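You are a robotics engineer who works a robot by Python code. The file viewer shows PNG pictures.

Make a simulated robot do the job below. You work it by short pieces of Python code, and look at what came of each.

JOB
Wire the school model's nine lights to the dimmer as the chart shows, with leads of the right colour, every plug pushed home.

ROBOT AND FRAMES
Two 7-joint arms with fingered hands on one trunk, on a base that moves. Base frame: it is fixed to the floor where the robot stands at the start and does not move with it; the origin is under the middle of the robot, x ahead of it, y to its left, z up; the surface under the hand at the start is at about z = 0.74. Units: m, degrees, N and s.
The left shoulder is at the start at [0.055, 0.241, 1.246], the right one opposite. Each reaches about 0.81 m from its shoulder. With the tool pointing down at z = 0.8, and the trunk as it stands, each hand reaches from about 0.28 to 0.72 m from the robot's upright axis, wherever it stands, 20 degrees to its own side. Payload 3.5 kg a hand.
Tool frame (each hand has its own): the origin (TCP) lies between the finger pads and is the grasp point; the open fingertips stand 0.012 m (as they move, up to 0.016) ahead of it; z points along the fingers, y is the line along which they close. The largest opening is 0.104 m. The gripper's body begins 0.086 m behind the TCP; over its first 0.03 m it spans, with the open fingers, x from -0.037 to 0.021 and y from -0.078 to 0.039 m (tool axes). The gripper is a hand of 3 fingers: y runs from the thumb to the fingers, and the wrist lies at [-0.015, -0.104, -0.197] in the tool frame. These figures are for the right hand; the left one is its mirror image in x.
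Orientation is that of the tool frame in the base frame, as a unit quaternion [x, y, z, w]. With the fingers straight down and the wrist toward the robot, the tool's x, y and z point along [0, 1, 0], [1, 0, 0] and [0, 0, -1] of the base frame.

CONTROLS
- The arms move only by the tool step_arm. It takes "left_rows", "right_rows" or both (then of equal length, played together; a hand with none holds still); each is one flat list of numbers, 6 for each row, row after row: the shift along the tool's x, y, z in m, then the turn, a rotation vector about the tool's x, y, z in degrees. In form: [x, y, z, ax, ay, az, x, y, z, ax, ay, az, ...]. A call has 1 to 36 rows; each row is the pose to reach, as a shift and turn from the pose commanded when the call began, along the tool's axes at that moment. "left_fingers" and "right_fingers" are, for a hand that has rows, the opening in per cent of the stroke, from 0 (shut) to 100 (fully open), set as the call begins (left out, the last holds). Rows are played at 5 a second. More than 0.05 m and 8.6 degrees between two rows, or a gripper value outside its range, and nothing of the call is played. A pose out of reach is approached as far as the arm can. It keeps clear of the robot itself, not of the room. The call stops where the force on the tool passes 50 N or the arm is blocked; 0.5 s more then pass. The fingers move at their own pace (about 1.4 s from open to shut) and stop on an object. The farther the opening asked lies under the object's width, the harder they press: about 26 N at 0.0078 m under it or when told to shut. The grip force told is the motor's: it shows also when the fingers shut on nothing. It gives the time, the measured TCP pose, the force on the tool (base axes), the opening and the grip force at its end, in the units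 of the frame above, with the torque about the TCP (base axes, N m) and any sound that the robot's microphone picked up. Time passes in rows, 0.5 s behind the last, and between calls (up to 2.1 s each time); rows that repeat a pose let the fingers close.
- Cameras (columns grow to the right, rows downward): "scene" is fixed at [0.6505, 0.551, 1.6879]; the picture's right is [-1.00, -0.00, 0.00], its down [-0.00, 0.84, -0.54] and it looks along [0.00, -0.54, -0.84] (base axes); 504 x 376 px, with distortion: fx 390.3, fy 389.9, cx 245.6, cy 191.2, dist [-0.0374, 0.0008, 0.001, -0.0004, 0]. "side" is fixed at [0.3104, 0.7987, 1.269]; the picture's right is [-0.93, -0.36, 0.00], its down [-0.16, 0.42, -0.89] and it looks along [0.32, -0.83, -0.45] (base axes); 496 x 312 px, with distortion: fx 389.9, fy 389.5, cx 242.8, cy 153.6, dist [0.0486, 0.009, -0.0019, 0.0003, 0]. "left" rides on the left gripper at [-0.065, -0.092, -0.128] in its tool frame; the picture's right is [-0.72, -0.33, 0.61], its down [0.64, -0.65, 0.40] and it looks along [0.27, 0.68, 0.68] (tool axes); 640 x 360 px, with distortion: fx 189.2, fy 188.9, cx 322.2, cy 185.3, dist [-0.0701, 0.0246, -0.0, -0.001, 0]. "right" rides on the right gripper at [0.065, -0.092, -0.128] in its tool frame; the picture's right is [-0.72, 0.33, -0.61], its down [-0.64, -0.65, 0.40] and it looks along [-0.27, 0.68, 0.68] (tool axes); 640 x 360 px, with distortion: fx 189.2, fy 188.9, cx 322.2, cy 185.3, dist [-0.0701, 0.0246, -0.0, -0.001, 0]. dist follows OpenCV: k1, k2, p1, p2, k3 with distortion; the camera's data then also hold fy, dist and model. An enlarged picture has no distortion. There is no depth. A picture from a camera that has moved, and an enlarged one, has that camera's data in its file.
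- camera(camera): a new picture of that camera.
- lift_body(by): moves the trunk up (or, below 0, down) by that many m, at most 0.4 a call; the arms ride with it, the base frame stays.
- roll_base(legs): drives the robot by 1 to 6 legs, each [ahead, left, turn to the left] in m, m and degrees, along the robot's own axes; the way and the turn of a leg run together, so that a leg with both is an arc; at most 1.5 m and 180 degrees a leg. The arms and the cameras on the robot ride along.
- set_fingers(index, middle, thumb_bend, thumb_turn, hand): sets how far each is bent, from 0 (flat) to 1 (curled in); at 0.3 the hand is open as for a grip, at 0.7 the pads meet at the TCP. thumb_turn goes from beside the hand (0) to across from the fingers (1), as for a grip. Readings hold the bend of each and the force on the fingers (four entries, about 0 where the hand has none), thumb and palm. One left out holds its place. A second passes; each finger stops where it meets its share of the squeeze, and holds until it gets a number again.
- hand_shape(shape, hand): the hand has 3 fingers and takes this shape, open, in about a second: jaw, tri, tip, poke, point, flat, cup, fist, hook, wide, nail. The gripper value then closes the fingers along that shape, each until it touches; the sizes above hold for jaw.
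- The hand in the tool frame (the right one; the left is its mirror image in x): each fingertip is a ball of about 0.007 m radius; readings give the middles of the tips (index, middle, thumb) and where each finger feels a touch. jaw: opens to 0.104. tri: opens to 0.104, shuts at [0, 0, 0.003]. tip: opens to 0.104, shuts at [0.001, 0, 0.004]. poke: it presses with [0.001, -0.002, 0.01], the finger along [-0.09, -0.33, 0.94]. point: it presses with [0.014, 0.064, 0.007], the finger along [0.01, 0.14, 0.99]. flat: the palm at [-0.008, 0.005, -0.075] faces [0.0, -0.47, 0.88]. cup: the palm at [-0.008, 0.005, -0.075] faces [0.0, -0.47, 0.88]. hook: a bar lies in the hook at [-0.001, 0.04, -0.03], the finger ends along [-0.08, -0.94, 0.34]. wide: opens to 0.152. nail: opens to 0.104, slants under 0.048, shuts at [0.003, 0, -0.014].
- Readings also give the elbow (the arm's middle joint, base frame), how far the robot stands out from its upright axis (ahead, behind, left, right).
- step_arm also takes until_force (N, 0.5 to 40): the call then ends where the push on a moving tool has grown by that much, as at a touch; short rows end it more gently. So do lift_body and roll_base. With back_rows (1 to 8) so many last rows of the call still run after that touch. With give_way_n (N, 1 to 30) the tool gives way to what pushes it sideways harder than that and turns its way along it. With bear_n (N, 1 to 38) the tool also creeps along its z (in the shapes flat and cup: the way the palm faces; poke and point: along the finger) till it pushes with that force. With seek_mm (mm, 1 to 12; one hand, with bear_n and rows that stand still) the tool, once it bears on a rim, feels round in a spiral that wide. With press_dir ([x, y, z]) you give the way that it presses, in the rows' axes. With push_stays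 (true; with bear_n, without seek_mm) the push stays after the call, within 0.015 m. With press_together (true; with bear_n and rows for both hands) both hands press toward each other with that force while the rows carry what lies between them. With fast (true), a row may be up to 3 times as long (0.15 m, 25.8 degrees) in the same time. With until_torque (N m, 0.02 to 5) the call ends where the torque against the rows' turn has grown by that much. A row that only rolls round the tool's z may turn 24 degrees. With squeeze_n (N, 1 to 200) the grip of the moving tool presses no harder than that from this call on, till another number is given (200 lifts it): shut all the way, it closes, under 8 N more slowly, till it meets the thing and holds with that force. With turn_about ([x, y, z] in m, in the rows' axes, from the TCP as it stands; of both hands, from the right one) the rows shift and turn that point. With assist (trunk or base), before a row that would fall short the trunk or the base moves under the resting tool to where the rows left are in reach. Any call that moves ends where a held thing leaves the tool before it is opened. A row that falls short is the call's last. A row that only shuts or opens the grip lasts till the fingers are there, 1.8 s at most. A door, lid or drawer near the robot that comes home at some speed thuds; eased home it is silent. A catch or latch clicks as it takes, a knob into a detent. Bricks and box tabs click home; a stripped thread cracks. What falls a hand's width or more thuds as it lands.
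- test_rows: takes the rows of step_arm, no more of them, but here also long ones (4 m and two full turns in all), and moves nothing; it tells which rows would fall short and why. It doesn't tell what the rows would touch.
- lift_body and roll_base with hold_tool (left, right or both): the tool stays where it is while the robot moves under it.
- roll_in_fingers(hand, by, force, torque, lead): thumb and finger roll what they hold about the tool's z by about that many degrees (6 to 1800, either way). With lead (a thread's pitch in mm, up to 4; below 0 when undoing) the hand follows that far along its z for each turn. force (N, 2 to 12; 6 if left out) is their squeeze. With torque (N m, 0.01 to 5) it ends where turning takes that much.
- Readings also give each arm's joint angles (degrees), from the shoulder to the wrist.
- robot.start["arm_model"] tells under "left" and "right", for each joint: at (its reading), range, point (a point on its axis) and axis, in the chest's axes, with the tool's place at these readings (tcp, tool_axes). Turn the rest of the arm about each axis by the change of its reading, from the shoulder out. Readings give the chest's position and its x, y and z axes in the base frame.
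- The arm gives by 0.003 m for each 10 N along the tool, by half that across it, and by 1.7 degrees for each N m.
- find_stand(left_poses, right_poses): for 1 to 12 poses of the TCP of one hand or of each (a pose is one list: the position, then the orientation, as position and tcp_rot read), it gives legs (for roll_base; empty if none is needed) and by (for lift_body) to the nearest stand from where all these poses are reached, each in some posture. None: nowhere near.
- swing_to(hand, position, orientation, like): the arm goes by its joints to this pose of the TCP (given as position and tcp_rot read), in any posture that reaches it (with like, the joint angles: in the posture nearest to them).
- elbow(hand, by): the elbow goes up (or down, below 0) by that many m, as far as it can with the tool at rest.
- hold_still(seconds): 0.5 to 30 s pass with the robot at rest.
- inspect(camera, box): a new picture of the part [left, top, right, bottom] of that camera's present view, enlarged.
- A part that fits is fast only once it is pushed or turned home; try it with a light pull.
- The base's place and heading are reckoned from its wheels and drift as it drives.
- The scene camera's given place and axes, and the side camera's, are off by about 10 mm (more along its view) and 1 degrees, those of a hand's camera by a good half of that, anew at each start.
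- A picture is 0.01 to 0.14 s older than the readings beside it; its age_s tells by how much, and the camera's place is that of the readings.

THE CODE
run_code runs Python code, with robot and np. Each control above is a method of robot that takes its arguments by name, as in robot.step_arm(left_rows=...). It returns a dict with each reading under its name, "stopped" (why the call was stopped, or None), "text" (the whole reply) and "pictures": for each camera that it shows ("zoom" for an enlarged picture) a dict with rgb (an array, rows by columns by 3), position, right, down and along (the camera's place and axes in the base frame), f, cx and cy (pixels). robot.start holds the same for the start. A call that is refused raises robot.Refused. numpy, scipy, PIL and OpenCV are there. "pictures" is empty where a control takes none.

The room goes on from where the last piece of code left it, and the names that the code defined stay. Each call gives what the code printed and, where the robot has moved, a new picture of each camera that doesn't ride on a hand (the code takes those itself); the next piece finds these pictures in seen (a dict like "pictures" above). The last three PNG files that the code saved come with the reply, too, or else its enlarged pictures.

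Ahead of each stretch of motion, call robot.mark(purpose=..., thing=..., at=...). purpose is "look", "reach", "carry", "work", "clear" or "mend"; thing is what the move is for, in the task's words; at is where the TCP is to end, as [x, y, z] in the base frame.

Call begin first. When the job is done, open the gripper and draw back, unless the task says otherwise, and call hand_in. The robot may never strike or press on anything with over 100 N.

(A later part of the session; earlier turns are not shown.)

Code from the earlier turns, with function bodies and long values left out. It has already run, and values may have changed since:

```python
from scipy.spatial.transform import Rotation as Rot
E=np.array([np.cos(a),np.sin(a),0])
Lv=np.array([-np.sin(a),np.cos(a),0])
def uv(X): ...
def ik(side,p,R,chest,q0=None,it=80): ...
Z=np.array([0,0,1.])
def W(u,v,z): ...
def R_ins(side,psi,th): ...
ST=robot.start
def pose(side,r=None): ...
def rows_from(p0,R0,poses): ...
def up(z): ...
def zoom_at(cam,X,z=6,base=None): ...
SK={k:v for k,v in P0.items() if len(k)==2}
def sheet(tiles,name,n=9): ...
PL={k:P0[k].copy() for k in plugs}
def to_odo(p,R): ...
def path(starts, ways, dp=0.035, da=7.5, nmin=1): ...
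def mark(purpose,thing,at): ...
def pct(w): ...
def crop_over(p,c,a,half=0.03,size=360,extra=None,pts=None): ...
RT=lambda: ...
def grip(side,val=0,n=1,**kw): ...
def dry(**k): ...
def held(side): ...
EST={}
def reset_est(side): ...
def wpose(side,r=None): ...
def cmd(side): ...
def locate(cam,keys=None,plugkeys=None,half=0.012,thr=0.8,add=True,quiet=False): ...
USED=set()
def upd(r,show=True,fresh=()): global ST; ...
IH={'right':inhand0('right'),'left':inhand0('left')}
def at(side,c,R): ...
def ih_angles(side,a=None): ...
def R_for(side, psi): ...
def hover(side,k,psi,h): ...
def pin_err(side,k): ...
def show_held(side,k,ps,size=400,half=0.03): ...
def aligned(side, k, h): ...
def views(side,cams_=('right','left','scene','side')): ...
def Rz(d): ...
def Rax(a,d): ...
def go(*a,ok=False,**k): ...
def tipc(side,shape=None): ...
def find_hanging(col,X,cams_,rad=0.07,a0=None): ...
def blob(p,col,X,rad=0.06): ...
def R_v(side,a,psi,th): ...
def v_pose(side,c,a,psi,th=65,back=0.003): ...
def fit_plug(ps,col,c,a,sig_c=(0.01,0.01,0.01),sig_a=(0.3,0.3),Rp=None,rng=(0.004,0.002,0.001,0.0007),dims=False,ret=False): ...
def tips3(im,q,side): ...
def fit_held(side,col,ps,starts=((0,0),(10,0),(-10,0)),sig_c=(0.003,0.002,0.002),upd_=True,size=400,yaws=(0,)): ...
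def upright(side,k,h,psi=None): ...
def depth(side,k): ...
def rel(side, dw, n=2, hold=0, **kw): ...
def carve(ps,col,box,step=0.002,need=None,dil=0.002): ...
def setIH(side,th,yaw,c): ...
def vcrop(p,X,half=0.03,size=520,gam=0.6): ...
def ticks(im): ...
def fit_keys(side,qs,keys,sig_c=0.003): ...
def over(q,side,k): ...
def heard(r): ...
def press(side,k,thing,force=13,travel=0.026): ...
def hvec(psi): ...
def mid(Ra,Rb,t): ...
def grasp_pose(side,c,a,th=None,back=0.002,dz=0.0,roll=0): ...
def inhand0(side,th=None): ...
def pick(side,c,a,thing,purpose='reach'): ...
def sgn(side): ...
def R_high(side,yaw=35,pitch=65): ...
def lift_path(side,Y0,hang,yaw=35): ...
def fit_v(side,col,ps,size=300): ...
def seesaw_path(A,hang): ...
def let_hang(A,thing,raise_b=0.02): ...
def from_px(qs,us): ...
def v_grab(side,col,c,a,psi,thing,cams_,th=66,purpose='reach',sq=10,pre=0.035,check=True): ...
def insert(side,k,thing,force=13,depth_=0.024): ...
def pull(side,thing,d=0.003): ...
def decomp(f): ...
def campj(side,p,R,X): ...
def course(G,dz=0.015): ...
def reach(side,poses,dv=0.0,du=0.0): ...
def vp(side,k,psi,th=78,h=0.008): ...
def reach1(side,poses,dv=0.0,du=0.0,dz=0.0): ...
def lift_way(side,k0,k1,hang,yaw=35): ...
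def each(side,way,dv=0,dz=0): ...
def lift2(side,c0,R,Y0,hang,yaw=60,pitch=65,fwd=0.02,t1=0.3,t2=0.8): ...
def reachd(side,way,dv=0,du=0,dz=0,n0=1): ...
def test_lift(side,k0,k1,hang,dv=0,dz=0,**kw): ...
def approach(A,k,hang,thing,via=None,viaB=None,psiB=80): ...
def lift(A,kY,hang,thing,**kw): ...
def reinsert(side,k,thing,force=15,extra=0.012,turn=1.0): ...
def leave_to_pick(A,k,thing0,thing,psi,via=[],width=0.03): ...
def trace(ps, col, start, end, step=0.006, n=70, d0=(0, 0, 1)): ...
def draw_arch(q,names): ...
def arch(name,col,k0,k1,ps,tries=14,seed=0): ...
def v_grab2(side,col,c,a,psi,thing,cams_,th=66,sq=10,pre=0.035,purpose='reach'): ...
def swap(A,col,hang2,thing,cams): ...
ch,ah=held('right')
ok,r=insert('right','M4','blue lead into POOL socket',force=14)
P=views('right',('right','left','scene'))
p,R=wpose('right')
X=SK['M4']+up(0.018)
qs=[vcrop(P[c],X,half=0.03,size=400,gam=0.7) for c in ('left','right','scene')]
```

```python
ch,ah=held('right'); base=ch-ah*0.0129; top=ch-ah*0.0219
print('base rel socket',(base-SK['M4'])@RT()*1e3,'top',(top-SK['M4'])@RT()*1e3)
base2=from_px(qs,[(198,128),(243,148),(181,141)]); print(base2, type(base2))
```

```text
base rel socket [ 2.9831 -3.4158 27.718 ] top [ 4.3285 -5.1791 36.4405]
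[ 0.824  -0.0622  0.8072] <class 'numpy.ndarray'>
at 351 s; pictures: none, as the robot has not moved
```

```python
def set_from_base(side,k,base):
    a=SK[k]-up(0.002)-base; a/=np.linalg.norm(a); c=base+a*0.0129
    p,R=wpose(side); IH[side]=(R.T@(c-p),R.T@a); pin_err(side,k); print(np.round(IH[side][0]*1e3,1),np.round(ih_angles(side),1))
def reinsert(side,k,thing,force=15,extra=0.008,turn=1.0):
    d=pin_err(side,k); h=d[2]*1e-3
    p,R=wpose(side); g=aligned(side,k,h)
    Rm=mid(R,g[1],turn); gp=tipc(side,'tri'); g=(g[0]+g[1]@gp-Rm@gp,Rm)
    print('shift of grip',np.round((g[0]+Rm@gp-p-R@gp)@RT()*1e3,1))
    mark('work',thing,g[0]-up(0.010+h))
    p0,R0=cmd(side)
    first=path({side:(p0,R0)},{side:[to_odo(*g)]},dp=0.002,da=2.5)[side]
    n=int(round((0.010+h+extra)/0.002))
    rest=[to_odo(g[0]-up((0.010+h+extra)*(i+1)/n),g[1]) for i in range(n)]
    r=robot.step_arm(**{side+'_rows':rows_from(p0,R0,first+rest)},until_force=force)
    go_=to_odo(*g); dz=pose(side,r)[0][2]-go_[0][2]; EST[side]=[go_[0]+up(dz),go_[1],1.0]; upd(r,False)
    print(k,'depth by reading %.1f'%(-1e3*(dz+h)),'F',np.round(np.array(r[side+'_ft_force'])@RT(),1),r[side+'_finger forces'],heard(r),(r['stopped'] or 'not stopped')[:60])
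    return any('snap' in x for x in heard(r)),r
set_from_base('right','M4',(base+base2)/2)
ok,r=reinsert('right','M4','blue lead into POOL socket',turn=0.6)
if ok: pull('right','blue lead in POOL socket')
P=views('right',('right','left','scene'))
qs=[vcrop(P[c],X,half=0.03,size=400,gam=0.7) for c in ('left','right','scene')]
sheet([over(q,'right','M4') for q in qs],'a.png',3); print(ST['right_touch'])
```

```text
right M4 pin tip - socket (u,v,z) mm [-0.6  0.6 -7.7] tilt [-5.6  6.4]
[0.4 3.2 2.2] [ 77.7 -16.1]
right M4 pin tip - socket (u,v,z) mm [-0.6  0.6 -7.7] tilt [-5.6  6.4]
shift of grip [-1.5  1.7 -0.2]
M4 depth by reading 11.0 F [-1.4 -1.3 11.7] [6.2, 8.8, 0.1, 0.0, 14.7, 0.1] [] not stopped
[[0.006, 0.0068, 0.0024], [-0.0053, 0.0061, 0.0072], [-0.0005, -0.0052, 0.0051]]
at 353 s; pictures: scene, side, a.png
```

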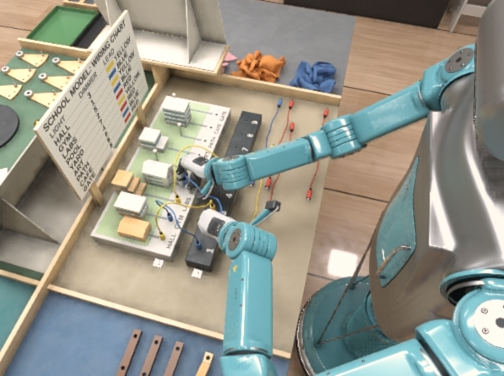

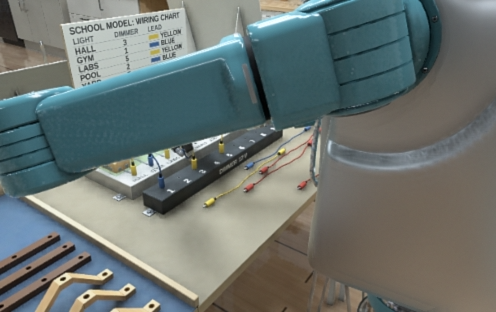

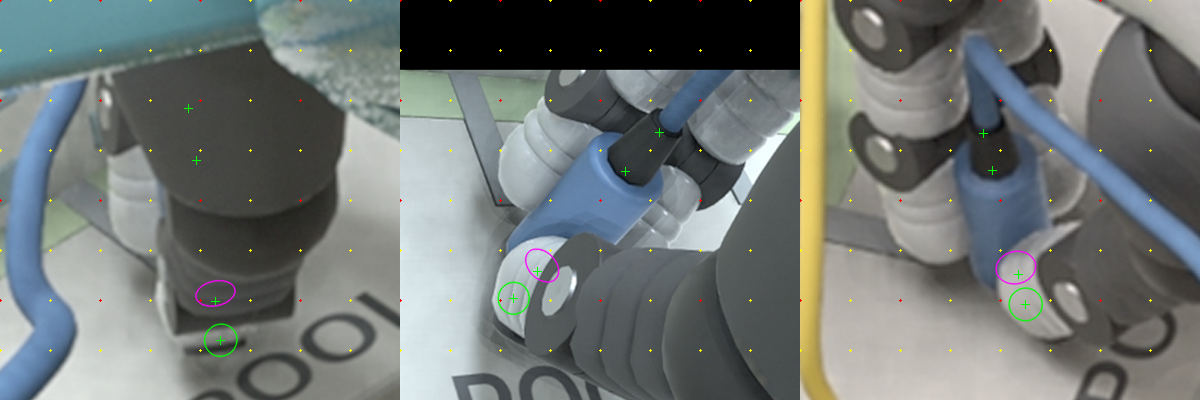

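```python
print(ST['right_fingertips'])
p,R=wpose('right'); print([np.round((uv(p+R@np.array(t))-uv(SK['M4']))*1e3,1) for t in ST['right_fingertips']])
locate('right',half=0.012)
P=views('right',('right','left','scene'))
for d in (0.008,0.010):
    c,a,info=fit_plug([P['right'],P['scene'],P['left']],'B',SK['M4']+up(0.0229-d),-Z,sig_c=(0.001,0.001,0.003),sig_a=(0.08,0.08),Rp=RT(),rng=(0.003,0.0015,0.001,0.0006))
    print('M4',np.round((c-SK['M4'])@RT()*1e3,1),np.round(a@RT(),3),info['n'],info['rms'],info['sd'])
ps=[zoom_at(cm,[SK['M3']+up(0.013)],6) for cm in ('right','scene','left')]
c3,a3,info=fit_plug(ps,'Y',SK['M3']+up(0.0129),-Z,sig_c=(0.001,0.001,0.003),sig_a=(0.08,0.08),Rp=RT(),rng=(0.003,0.0015,0.001,0.0006))
print('M3',np.round((c3-SK['M3'])@RT()*1e3,1),np.round(a3@RT(),3),info['n'],info['rms'],info['sd'])
sheet([crop_over(P[k],c,a,size=400,half=0.03) for k in ('right','scene','left')],'a.png',3)
```

```text
[[0.0091, 0.0096, 0.0038], [-0.0087, 0.0078, 0.0042], [0.0011, -0.0092, 0.0029]]
[array([10.3,  3.1, 13.5]), array([ -0.9, -10.1,   8.9]), array([-8.9,  7.9,  8.5])]
right located by D4 D7 | res 0.21 tcp shift [-0.2 -0.8 -0.2] turn [ 0.04 -0.    0.16]
M4 [-0.1 -0.5 13.3] [-0.022  0.03  -0.999] [55, 51, 0] 0.7575754235692275 [0.39 0.54 0.71 1.87 2.44]
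M4 [-0.  -0.6 13.1] [-0.021  0.032 -0.999] [55, 50, 0] 0.7600854568015913 [0.4  0.55 0.69 1.89 2.45]
M3 [ 0.2 -0.3 11.5] [-0.017  0.009 -1.   ] [78, 70, 52] 0.6875251624583826 [0.16 0.12 0.32 0.65 0.55]
at 353 s; pictures: a.png
```

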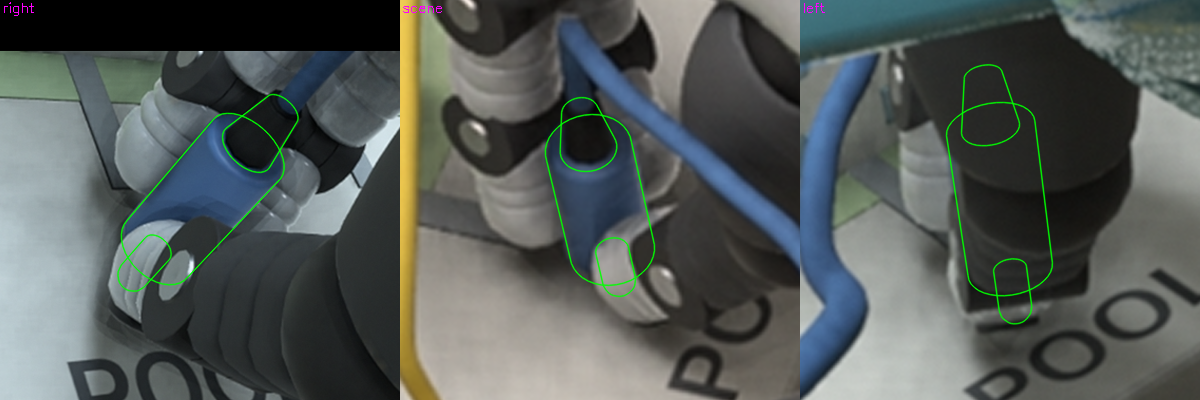

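```python
p,R=wpose('right')
mark('mend','blue lead in POOL socket',p+up(0.012))
cP=SK['M4']+up(0.0146)
r=go(right=[(p+up(0.002),R)],rf=pct(0.014),hold=1,test=False,show=False)
print(r['right_width'],r['right_finger forces'],r.get('right_touch'),np.round(np.array(r['right_ft_force'])@RT(),1))
setIH('right',77,-10,[-0.3,0.8,9.5])
g=at('right',cP,R_for('right',52))
print('move',np.round((g[0]-p)@RT()*1e3,1),np.degrees(Rot.from_matrix(R.T@g[1]).magnitude()))
r=go(right=[(p+up(0.007),R),g],dp=0.005,test=False,show=False)
print(r['right_width'],r['right_finger forces'],r.get('right_touch'),np.round(np.array(r['right_ft_force'])@RT(),1))
locate('right')
P=views('right',('right','left','scene'))
sheet(show_held('right','M4',[P['left'],P['right'],P['scene']],size=360,half=0.035),'a.png',3)
```

```text
0.0164 [0.1, 0.1, 0.0, 0.0, 9.0, 0.0] [None, None, [-0.0046, -0.0086, 0.0072]] [-0.1 -0.4  7.4]
move [ 0.5 -0.5 10.8] 2.710580398745463
0.015 [0.0, 0.0, 0.1, 0.0, 1.3, 0.0] [None, None, [-0.0075, -0.0243, 0.012]] [0.3 0.6 1.8]
right located by D4 D7 | res 0.09 tcp shift [-0.5  0.3  0.4] turn [-0.01  0.01  0.05]
at 355 s; pictures: scene, side, a.png
```

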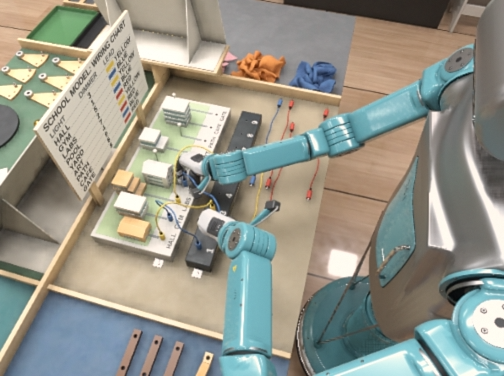

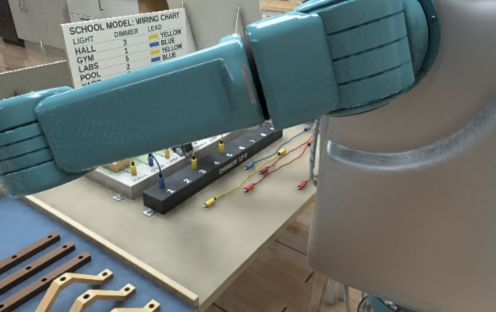

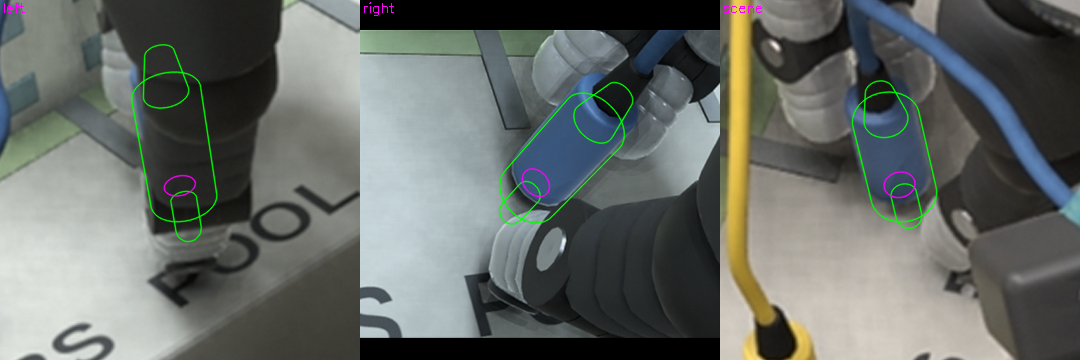

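```python
c,a,info=fit_plug([P['right'],P['scene'],P['left']],'B',SK['M4']+up(0.0146),-Z,sig_c=(0.001,0.001,0.003),sig_a=(0.08,0.08),Rp=RT(),rng=(0.003,0.0015,0.001,0.0006))
print('M4',np.round((c-SK['M4'])@RT()*1e3,1),np.round(a@RT(),3),info['n'],info['rms'],info['sd'])
p,R=wpose('right'); print('in tool',np.round(R.T@(c-p)*1e3,1),ih_angles('right',R.T@a))
print([np.round((uv(p+R@np.array(t))-uv(SK['M4']))*1e3,1) for t in ST['right_fingertips']], ST['right_fingertips'])
sheet([crop_over(P[k],c,a,size=400,half=0.03) for k in ('right','scene','left')],'a.png',3)
```

```text
M4 [ 0.4 -0.1 15.1] [-0.015 -0.01  -1.   ] [87, 76, 0] 0.6807324293130737 [0.33 0.5  0.69 0.7  0.98]
in tool [1.3 2.3 4.2] (np.float64(76.29497158573503), np.float64(-10.198938834161115))
[array([14. , -2.4, 19.5]), array([  3.8, -15.7,  14.6]), array([-18.5,  12. ,  10.4])] [[0.0083, 0.015, 0.0035], [-0.0091, 0.0144, 0.0045], [-0.0009, -0.0205, 0.0045]]
at 355 s; pictures: a.png
```

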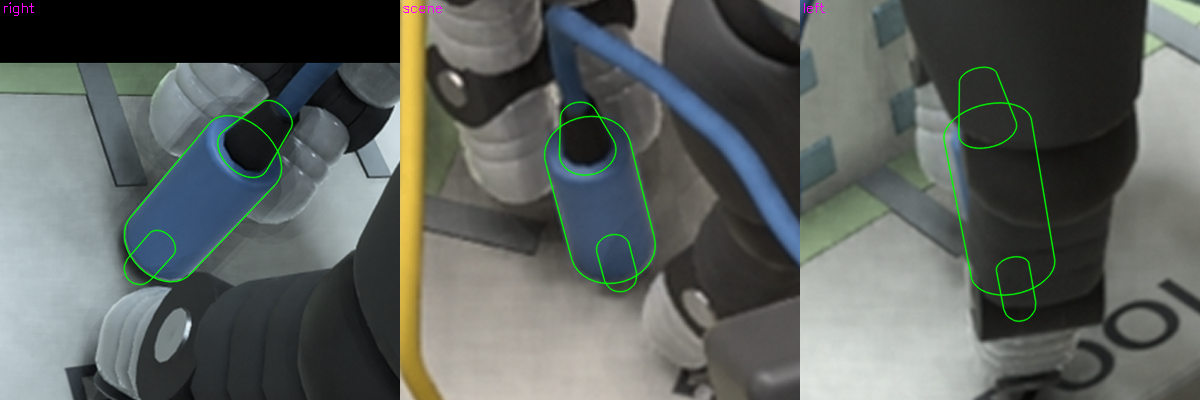

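```python
setIH('right',77,-7,[-1.0,0.6,10.3])
g=at('right',c,R_for('right',52))
print('move',np.round((g[0]-p)@RT()*1e3,1),np.degrees(Rot.from_matrix(R.T@g[1]).magnitude()))
mark('mend','blue lead in POOL socket',g[0])
r=go(right=[g],dp=0.004,test=False,show=False)
print(r.get('right_touch'))
r=grip('right',0,n=4,squeeze_n=11); print(r['right_fingertips'],r['right_finger forces'])
locate('right'); P=views('right',('right','left','scene'))
c,a,info=fit_plug([P['right'],P['scene']],'B',c,-Z,sig_c=(0.001,0.001,0.001),sig_a=(0.06,0.06),Rp=RT(),rng=(0.003,0.0015,0.001,0.0006))
print('M4',np.round((c-SK['M4'])@RT()*1e3,1),np.round(a@RT(),3),info['n'],info['rms'],info['sd'])
set_from_base('right','M4',c-a*0.0129)
sheet([crop_over(P[k],c,a,size=400,half=0.03) for k in ('right','scene','left')],'a.png',3)
```

```text
move [1.4 0.  6.7] 2.9347559795952693
None
t=357.4
 left pinch uvz=[-0.067   0.2014  0.8831] F=[ 0.1  0.2 -0.1] w=0.0030 g=10.5
 right pinch uvz=[0.0957 0.056  0.8011] F=[-0.3  0.   0.1] w=0.0042 g=9.7
  >> left_touch: [[-0.0071, 0.0053, 0.0029], [0.0058, 0.0078, 0.0048], [0.0002, -0.0019, 0.003]]
  >> right_touch: [[0.0059, 0.0059, 0.0026], [-0.0042, 0.0061, 0.0064], [0.0, -0.0056, 0.0045]]
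[[0.0086, 0.0095, 0.0035], [-0.0074, 0.0088, 0.0038], [0.0002, -0.0101, 0.0029]] [4.2, 4.2, 0.2, 0.1, 9.0, 0.0]
right located by D6 D7 | res 0.15 tcp shift [-0.2  0.2 -0.7] turn [ 0.03 -0.01 -0.02]
M4 [ 0.1 -0.2 14.4] [ 0.011 -0.02  -1.   ] [46, 46] 0.7006729155572884 [0.33 0.47 0.7  0.87 0.98]
right M4 pin tip - socket (u,v,z) mm [ 0.  -0.  -8.5] tilt [ 0.1 -0.2]
[-0.7  0.4 10.1] [76.8 -6.8]
at 357 s; pictures: scene, side, a.png
```

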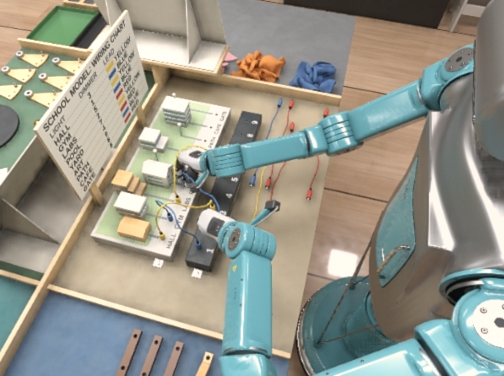

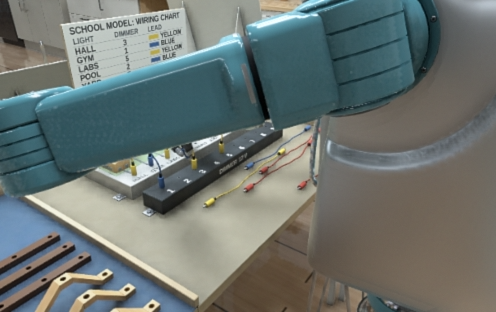

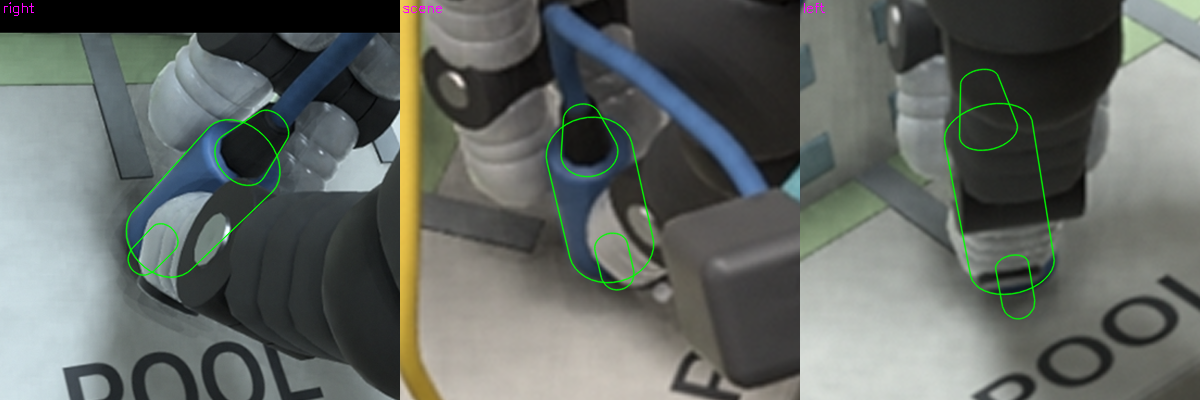

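```python
ok,r=reinsert('right','M4','blue lead into POOL socket',force=16,extra=0.014)
if ok: pull('right','blue lead in POOL socket')
P=views('right',('right','left','scene'))
sheet(show_held('right','M4',[P['left'],P['right'],P['scene']],size=360,half=0.035),'a.png',3); print(ST['right_touch'],ST['right_fingertips'])
```

```text
right M4 pin tip - socket (u,v,z) mm [ 0.  -0.  -8.5] tilt [ 0.1 -0.2]
shift of grip [ 0.  -0.1  0. ]
M4 depth by reading 11.9 F [-2.9  0.4  3.3] [6.7, 8.5, 0.0, 0.0, 14.1, 0.0] ['heard: snap'] stopped in row 9 (right hand): the force on the tool changed
pull [-1.   0.2 -0. ] []
[[0.0057, 0.0078, 0.0023], [-0.0051, 0.0062, 0.0072], [0.0001, -0.0043, 0.0041]] [[0.0094, 0.009, 0.0056], [-0.0094, 0.0089, 0.0057], [0.0, -0.0083, 0.0032]]
at 361 s; pictures: scene, side, a.png
```

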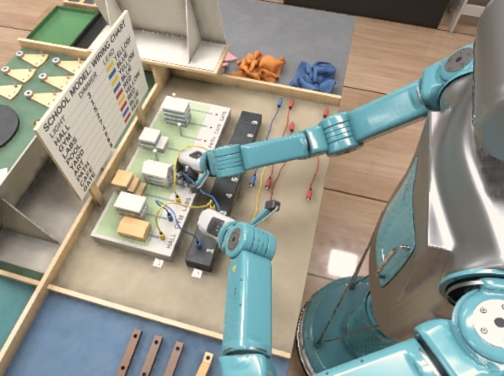

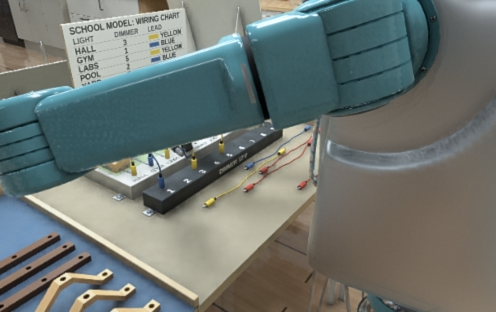

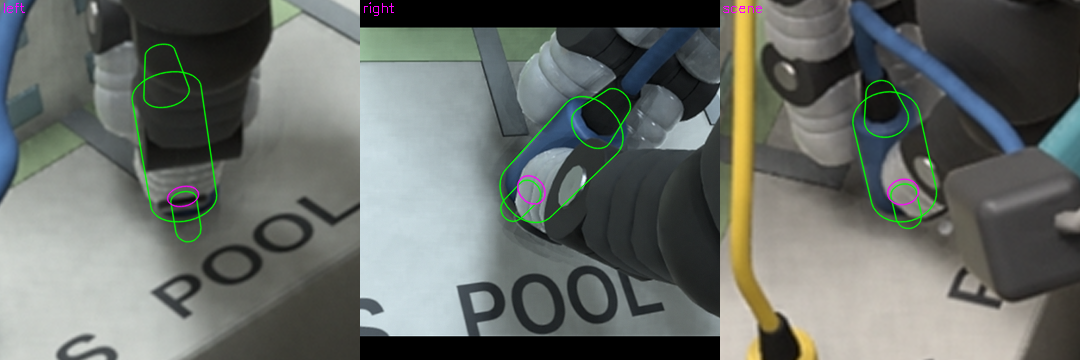

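```python
Fz=pull('right','blue lead in POOL socket')
USED.add('M4')
X=W(0.04,0.12,0.86)
ps2=[zoom_at('left',[X],1.5),zoom_at('scene',[X],3.5),zoom_at('right',[X],1.1)]
sheet([crop_over(q,X,None,half=0.14,size=430) for q in ps2],'a.png',3)
print(ST['left_fingertips'],ST['left_finger forces'],ST['left_touch'])
```

```text
pull [-1.1  0.6 -3.4] []
[[-0.0096, 0.0046, 0.0029], [0.0091, 0.0103, 0.004], [-0.0009, -0.0065, 0.0015]] [5.6, 8.2, 0.0, 0.1, 7.4, 0.0] [[-0.0065, 0.0047, 0.0029], [0.0052, 0.0083, 0.0047], [0.0003, -0.0015, 0.0032]]
at 362 s; pictures: scene, side, a.png
```

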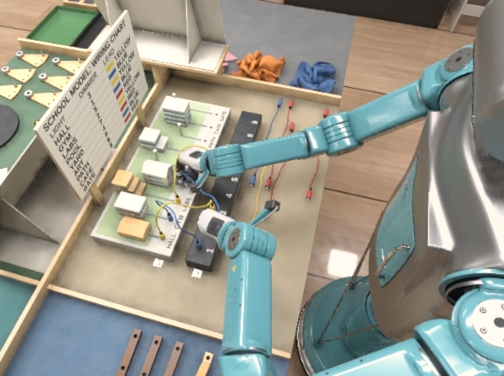

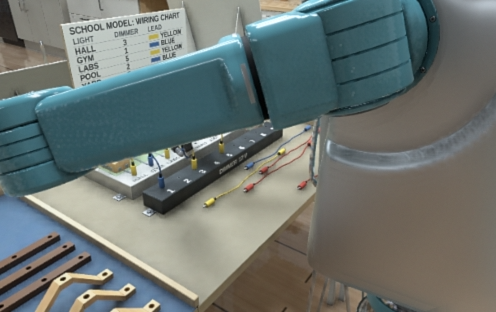

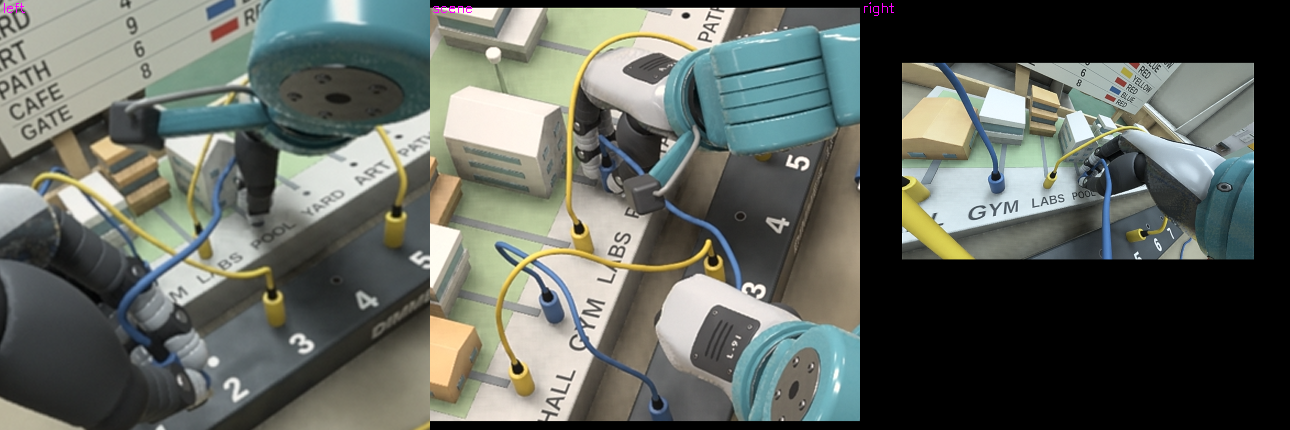

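```python
print(campj('right',*(lambda g:(g[0]+up(0.085)+0.16*Lv,g[1]))(grasp_pose('right',PL['RaR'],-Lv)),SK['D2']+up(0.02)))
print(campj('right',W(-0.12,-0.02,0.84),R_ins('right',80,66),SK['D2']+up(0.02)))
decomp(ik); print(robot.start['arm_model']['right'].keys() if isinstance(robot.start['arm_model']['right'],dict) else type(robot.start['arm_model']['right']))
```

```text
(array([ 179., -206.,  310.]), array([-0.2293, -0.0074,  0.9137]))
(array([199., 124., 324.]), array([-0.2093,  0.0032,  0.9834]))
## ik (side, p, R, chest, q0=None, it=80)
chest unpack_sequence =>('cp', 'cR') cR .T ('p', 'cp') - @ =>('pc', 'cR') .T R @ =>Rc
np .array AM side [] 'range' [] call1 =>rg np .array q0 pop_jump_if_none q0 jump_forward list0 (35, 35, -25, 90, 20, -50, 20) list_extend float call2 =>('q', 'q') .copy call0 =>qn
range it call1 get_iter for_iter =>k
fk ('side', 'q') True call3 unpack_sequence =>('P', 'T') =>pts =>axs
np .r_ ('pc', 'P') - 0.2 Rot .from_matrix ('Rc', 'T') .T @ call1 .as_rotvec call0 * tuple2 [] =>e
np .linalg .norm e call1 0.0002 bool(<) pop_jump_if_false jump_forward
np .vstack np .cross axs P pts - call2 .T 0.2 axs .T * list2 call1 =>J
J .T np .linalg .solve J J .T @ 0.0001 np .eye 6 call1 * + e call2 @ =>dq
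np .degrees dq call1 =>dq dq min 1 15 np .abs dq call1 .max call0 / call2 *= =>dq
np .clip q dq + rg None None slice2 0 tuple2 [] 1 + rg None None slice2 1 tuple2 [] 1 - call3 =>q jump_backward
end_for
q np .linalg .norm e call1 cR pts .T @ .T cp + tuple3 return_value
dict_keys(['at', 'range', 'point', 'axis', 'slides', 'tcp', 'tool_axes'])
at 362 s; pictures: none, as the robot has not moved
```

```python
pl,Rl=wpose('left'); pr,Rr=wpose('right')
RW=R_ins('right',80,66); waitR=(W(-0.125,-0.05,0.84),RW)
wr=[(pr+up(0.03)-0.003*E,Rr),(pr+up(0.068)-0.02*E-0.006*Lv,Rr),(W(0.03,0.04,0.925),mid(Rr,RW,0.2)),(W(-0.07,0.01,0.91),mid(Rr,RW,0.7)),(W(-0.115,-0.035,0.86),RW),waitR]
setIH('left',80,-9,[0.3,4,6.3])
hl=hover('left','D2',-78,0.009)
wl=[(pl,Rl),(pl,Rl),(pl,Rl),at('left',W(-0.04,0.19,0.89),mid(Rl,hl[1],0.4)),at('left',W(-0.008,0.172,0.86),hl[1]),hl]
t=dry(left=wl,right=wr,dp=0.026,da=6); print(t)
if 'every row' in t:
    mark('clear','blue lead in POOL socket',wr[2][0])
    r=grip('right',pct(0.016),n=2)
    mark('carry','blue lead to dimmer socket 2',hl[0])
    go(left=wl,right=wr,dp=0.026,da=6,rf=pct(0.02))
    locate('left'); locate('right')
    P=views('left')
    tl=fit_held('left','B',[P['left'],P['right'],P['scene'],P['side']],starts=((0,0),(5,0),(-5,0)),yaws=(0,-5),sig_c=(0.002,0.001,0.001))
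    pin_err('left','D2')
    X=W(0.04,0.10,0.85)
    sheet(show_held('left','D2',[P['left'],P['right'],P['scene'],P['side']],size=330,half=0.035)+[crop_over(zoom_at(cm,[X],z),X,None,half=0.14,size=330) for cm,z in (('left',1.2),('right',2),('scene',3.5),('side',3))],'a.png',4)
```

```text
15 rows: every row is in reach
t=363.5
 left pinch uvz=[-0.067   0.2014  0.8831] F=[ 0.   0.1 -0.1] w=0.0030 g=10.2
 right pinch uvz=[0.0955 0.0561 0.7989] F=[-0.6  0.3 -2.2] w=0.0150 g=0.0
  >> left_touch: [[-0.0069, 0.0057, 0.0029], [0.005, 0.0078, 0.004], [-0.0003, -0.0022, 0.0032]]
t=367.0
 left pinch uvz=[-0.0037  0.1671  0.8131] F=[-0.2  0.5 -0.5] w=0.0030 g=10.4
 right pinch uvz=[-0.1255 -0.05    0.8374] F=[-0.4 -0.6  0. ] w=0.0178 g=0.1
  >> left_touch: [[-0.0055, 0.0049, 0.004], [0.0063, 0.0075, 0.0042], [0.0002, -0.0019, 0.0025]]
  >> heard: pop
left located by D4 D2 D6 M5 M6 M7 | res 0.66 tcp shift [-0.8 -0.3  0.2] turn [-0.01 -0.05 -0.1 ]
right located by D6 D4 M5 M6 M7 | res 0.35 tcp shift [0.5 0.6 0.5] turn [ 0.04 -0.02 -0.  ]
left in hand c [1.2 4.6 6.2] theta,yaw [91.7 -6.7] pinch from front 15.0 [22, 24, 16, 54] 0.70 [0.14 0.12 0.11 0.66 0.59] | tilt u,v [  4.4 -10.9]
left D2 pin tip - socket (u,v,z) mm [ 2.  -3.7  9.3] tilt [  4.4 -10.9]
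at 367 s; pictures: scene, side, a.png
```

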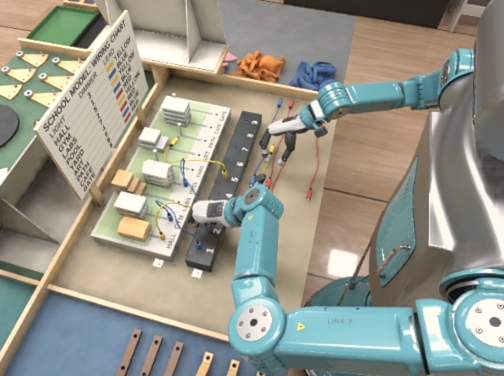

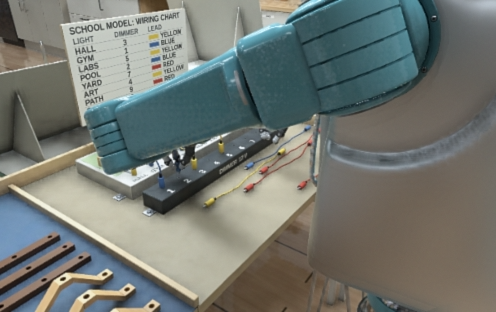

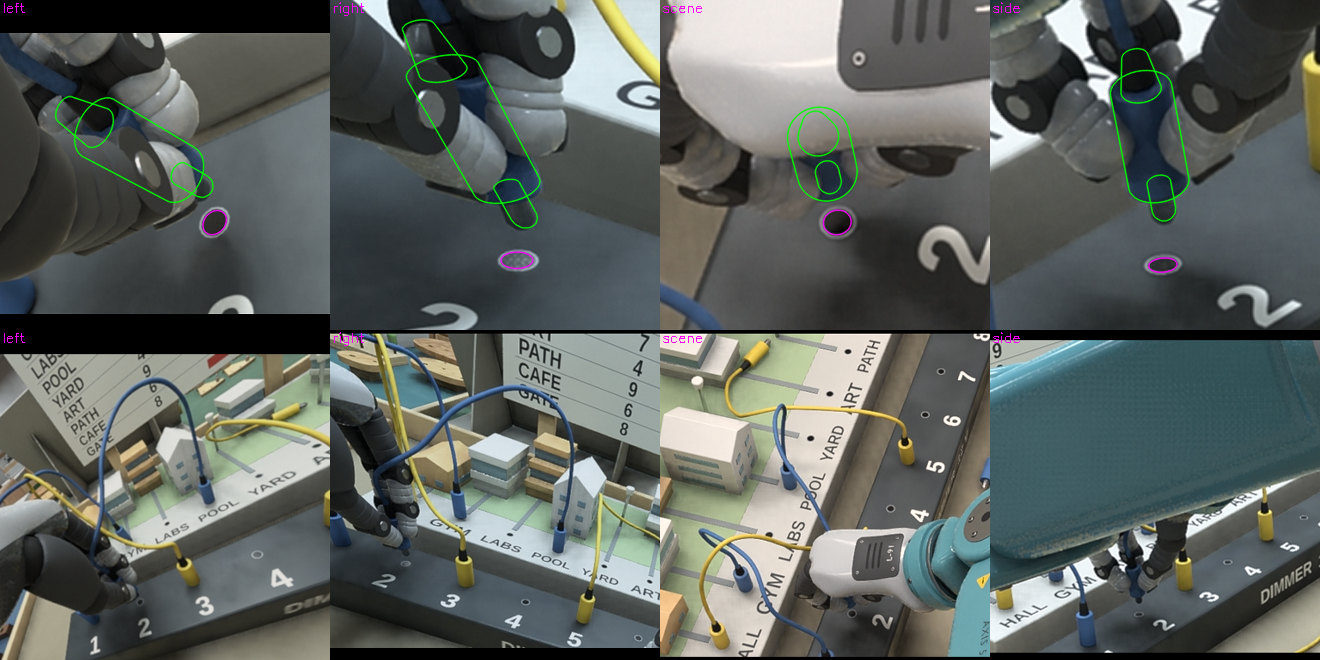

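```python
USED.discard('M3')
ok,r=insert('left','D2','blue lead into dimmer socket 2',force=15)
if ok: pull('left','blue lead in dimmer socket 2')
P=views('left')
sheet(show_held('left','D2',[P['left'],P['right'],P['scene'],P['side']],size=330,half=0.035),'a.png',4); print(ST['left_touch'],ST['left_fingertips'])
```

```text
D2 depth by reading 8.6 mm F [-1.1  0.2 -0.8] [7.6, 10.9, 0.1, 0.0, 8.5, 0.1] [] stopped in row 13 (left hand): the force on the tool changed
[[-0.0062, 0.0056, 0.0073], [0.0052, 0.0081, 0.0043], [-0.0016, -0.0008, 0.003]] [[-0.0096, 0.0046, 0.0029], [0.0103, 0.0102, 0.0038], [-0.0023, -0.0059, 0.0018]]
at 370 s; pictures: scene, side, a.png
```

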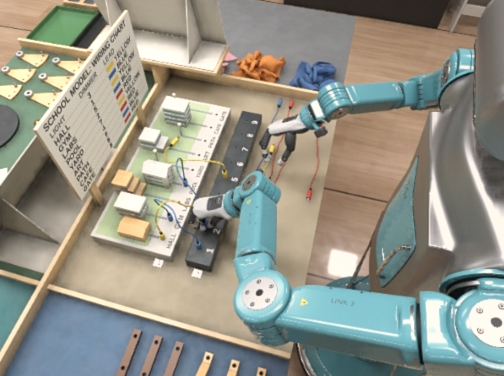

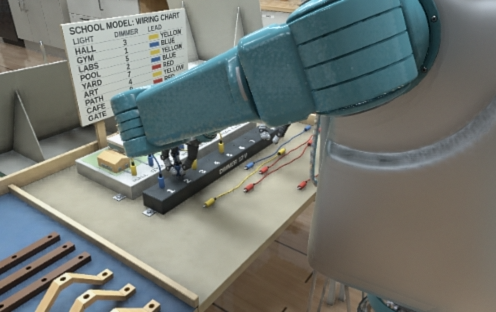

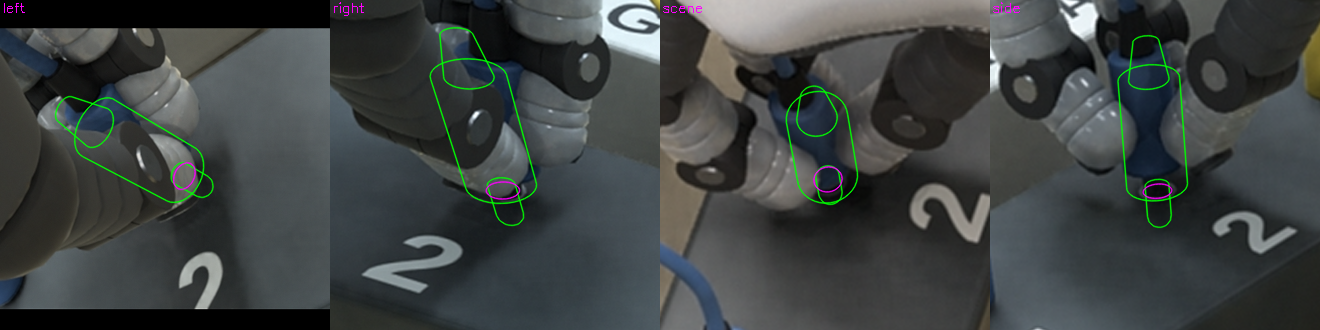

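```python
def measure_in(side,col,k,cams,depth0=0.006,size=330):
    locate(side,quiet=True); P=views(side,cams); ps=[P[c] for c in cams]
    p,R=wpose(side); best=None
    for d in (depth0-0.002,depth0+0.001):
        for t in (0,0.12):
            a0=-Z-t*R[:,1]; a0/=np.linalg.norm(a0)
            try: c,a,info=fit_plug(ps,col,SK[k]-a0*(0.0229-d),a0,sig_c=(0.0012,0.0012,0.003),sig_a=(0.08,0.08),Rp=RT(),rng=(0.003,0.0015,0.001,0.0006))
            except Exception as e: continue
            sc=sum(info['n'])*(1.3-info['rms'])
            if best is None or sc>best[0]: best=(sc,c,a,info)
    sc,c,a,info=best
    print(k,'centre',np.round((c-SK[k])@RT()*1e3,1),'axis',np.round(a@RT(),3),info['n'],'%.2f'%info['rms'],info['sd'])
    set_from_base(side,k,c-a*0.0129)
    print('tips',[np.round((uv(p+R@np.array(t))-uv(SK[k]))*1e3,1) for t in ST[side+'_fingertips']])
    return c,a,[crop_over(q,c,a,size=size,half=0.03) for q in ps]
c,a,tl=measure_in('left','B','D2',('left','right','scene','side'))
sheet(tl,'a.png',4)
```

```text
D2 centre [ 2.3 -0.6 18.9] axis [-0.125  0.02  -0.992] [7, 8, 44, 62] 0.79 [0.12 0.13 0.17 0.7  0.68]
left D2 pin tip - socket (u,v,z) mm [-0.2  0.  -3.9] tilt [-6.6  1.4]
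[0.4 7.  1.6] [ 89.1 -13. ]
tips [array([  2. , -10.7,  17. ]), array([ 4. ,  9.8, 17.3]), array([-9.7, -5.5, 17. ])]
at 370 s; pictures: a.png
```

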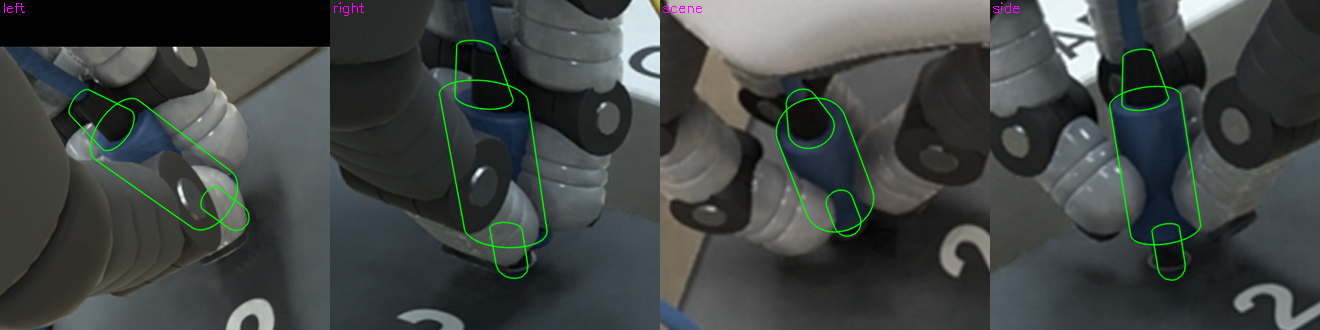

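```python
ok,r=reinsert('left','D2','blue lead into dimmer socket 2',force=12,extra=0.004,turn=0.3)
c,a,tl=measure_in('left','B','D2',('left','right','scene','side'),0.008)
sheet(tl,'a.png',4); print(ST['left_touch'],ST['left_fingertips'])
```

```text
left D2 pin tip - socket (u,v,z) mm [-0.2  0.  -3.9] tilt [-6.6  1.4]
shift of grip [-2.1  0.4 -0.5]
D2 depth by reading 4.8 F [-1.3  0.8  3.1] [7.5, 11.3, 0.1, 0.0, 8.4, 0.1] [] stopped in row 7 (left hand): the force on the tool changed 
D2 centre [ 1.1 -0.1 18.5] axis [-0.098  0.037 -0.994] [9, 7, 44, 62] 0.88 [0.16 0.17 0.19 0.95 0.98]
left D2 pin tip - socket (u,v,z) mm [-0.2  0.  -4.4] tilt [-4.1  1. ]
[0.3 8.1 1.5] [ 89.1 -12.7]
tips [array([ 1.7, -9.9, 16.4]), array([ 2.1,  9.9, 16.7]), array([-11.6,  -5.4,  16. ])]
[[-0.0075, 0.0073, 0.0076], [0.0062, 0.0084, 0.0053], [-0.0005, -0.0001, 0.0028]] [[-0.0091, 0.0062, 0.0032], [0.0103, 0.0102, 0.0038], [-0.0023, -0.0059, 0.0018]]
at 372 s; pictures: scene, side, a.png
```

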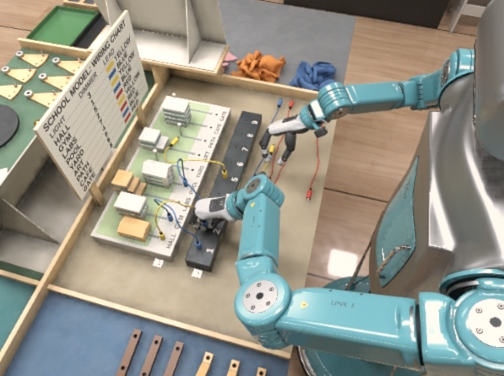

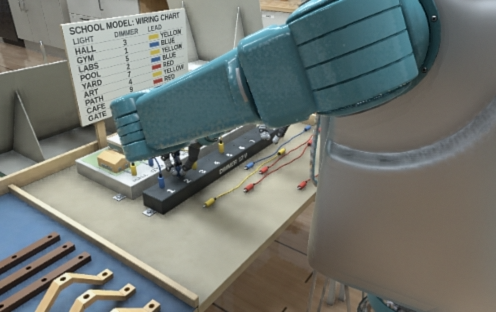

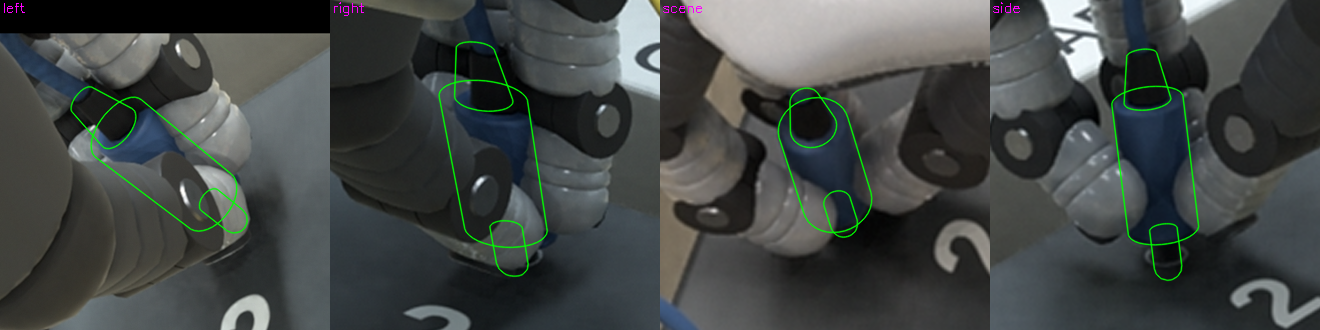

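```python
def rock(side,k,thing,pts,bear=10):
    p,R=wpose(side); mark('work',thing,p-up(0.006))
    rows=[]
    for du,dv in pts: rows+=[float(x) for x in np.r_[R.T@(du*E+dv*Lv)*1e-3,0,0,0]]
    z0=pose(side)[0][2]
    r=robot.step_arm(**{side+'_rows':rows},bear_n=bear,press_dir=[float(x) for x in R.T@-Z])
    upd(r,False); reset_est(side)
    print(k,'sank %.1f'%((z0-pose(side,r)[0][2])*1e3),'F',np.round(np.array(r[side+'_ft_force'])@RT(),1),r[side+'_finger forces'],heard(r),r['stopped'])
    return any('snap' in x for x in heard(r)),r
ok,r=rock('left','D2','blue lead into dimmer socket 2',[(-0.8,0),(-1.6,0.4),(-2.2,1.2),(-2.8,0),(-2.2,-0.8),(-1.6,0.3),(-1.6,0.3)])
c,a,tl=measure_in('left','B','D2',('left','right','scene','side'),0.008)
sheet(tl,'a.png',4); print(ST['left_touch'],ST['left_fingertips'])
```

```text
D2 sank 1.0 F [ 0.9  1.3 10. ] [7.9, 11.9, 0.0, 0.0, 8.4, 0.0] [] None
D2 centre [ 0.9 -0.1 17.6] axis [-0.054  0.058 -0.997] [11, 8, 42, 60] 0.86 [0.13 0.19 0.18 0.76 1.17]
left D2 pin tip - socket (u,v,z) mm [-0.2  0.1 -5.3] tilt [-2.9  1.6]
[-0.1  8.5  0.4] [ 88.6 -11.6]
tips [array([ 1. , -9.4, 13.3]), array([ 1.2, 10.2, 14.6]), array([-11.5,  -6.3,  13.8])]
[[-0.0063, 0.0079, 0.0068], [0.0051, 0.0072, 0.0051], [-0.0011, -0.0005, 0.0029]] [[-0.0089, 0.0063, 0.0043], [0.0103, 0.0102, 0.0038], [-0.0035, -0.0052, 0.002]]
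at 374 s; pictures: scene, side, a.png
```

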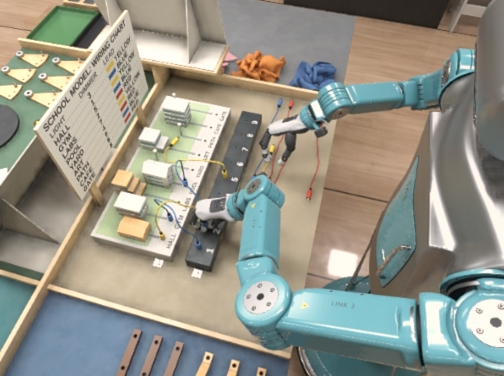

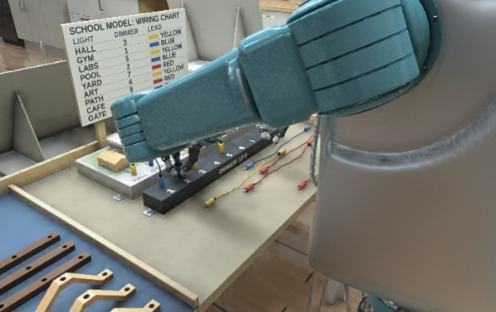

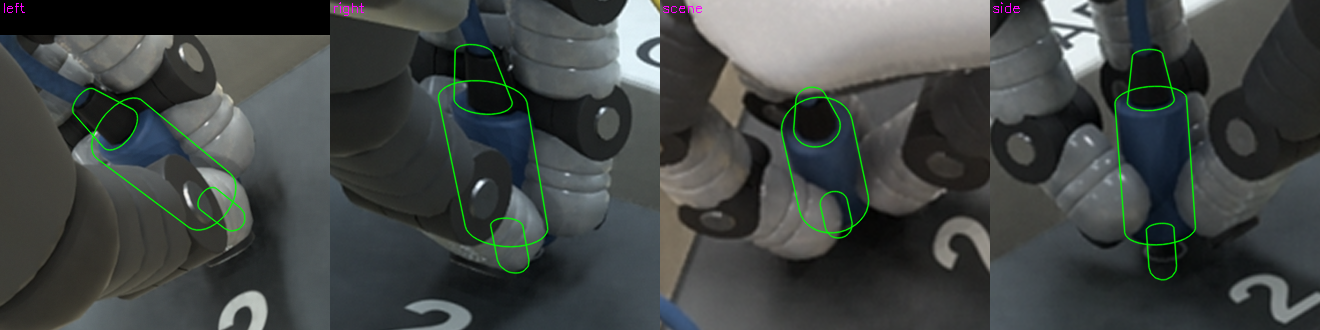

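```python
p,R=wpose('left'); yh=R[:,1]*[1,1,0]; yh/=np.linalg.norm(yh)
mark('mend','blue lead in dimmer socket 2',p+up(0.011)+0.007*yh)
rows=[]
for dz,dy in ((4,4),(8,6.5),(12,7),(14.5,7)): rows+=[float(x) for x in np.r_[R.T@(up(dz*1e-3)+yh*dy*1e-3),0,0,0]]
r=robot.step_arm(left_rows=rows,left_fingers=float(pct(0.019))); upd(r); reset_est('left')
c,a,tl=measure_in('left','B','D2',('left','right','scene','side'),0.005)
ps=[zoom_at(cm,[SK['D3']+up(0.013)],6) for cm in ('right','scene','side')]
c3,a3,info=fit_plug(ps,'Y',SK['D3']+up(0.0129),-Z,sig_c=(0.001,0.001,0.003),sig_a=(0.08,0.08),Rp=RT(),rng=(0.003,0.0015,0.001,0.0006))
print('D3',np.round((c3-SK['D3'])@RT()*1e3,1),np.round(a3@RT(),3),info['n'],info['rms'],info['sd'])
sheet(tl,'a.png',4)
```

```text
t=374.9
 left pinch uvz=[-0.0006  0.1671  0.8023] F=[ 0.6 -0.  -0.7] w=0.0202 g=0.1
 right pinch uvz=[-0.125  -0.0494  0.8379] F=[-0.6  0.5 -1.1] w=0.0178 g=0.0
D2 centre [ 1.2 -0.2 16.7] axis [-0.049  0.004 -0.999] [66, 76, 77, 98] 0.64 [0.05 0.05 0.1  0.38 0.35]
left D2 pin tip - socket (u,v,z) mm [-0.2  0.  -6.1] tilt [-3.3  0.4]
[-0.3  1.5  9.5] [ 89.8 -11.8]
tips [array([17. , -5.9, 24.1]), array([12.6, 11. , 24.4]), array([-18.5,  -3.4,  19.8])]
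D3 [ 0.3 -0.1 12.7] [-0.001  0.004 -1.   ] [99, 0, 54] 0.6390223883782278 [0.09 0.07 0.17 0.66 0.49]
at 375 s; pictures: scene, side, a.png
```

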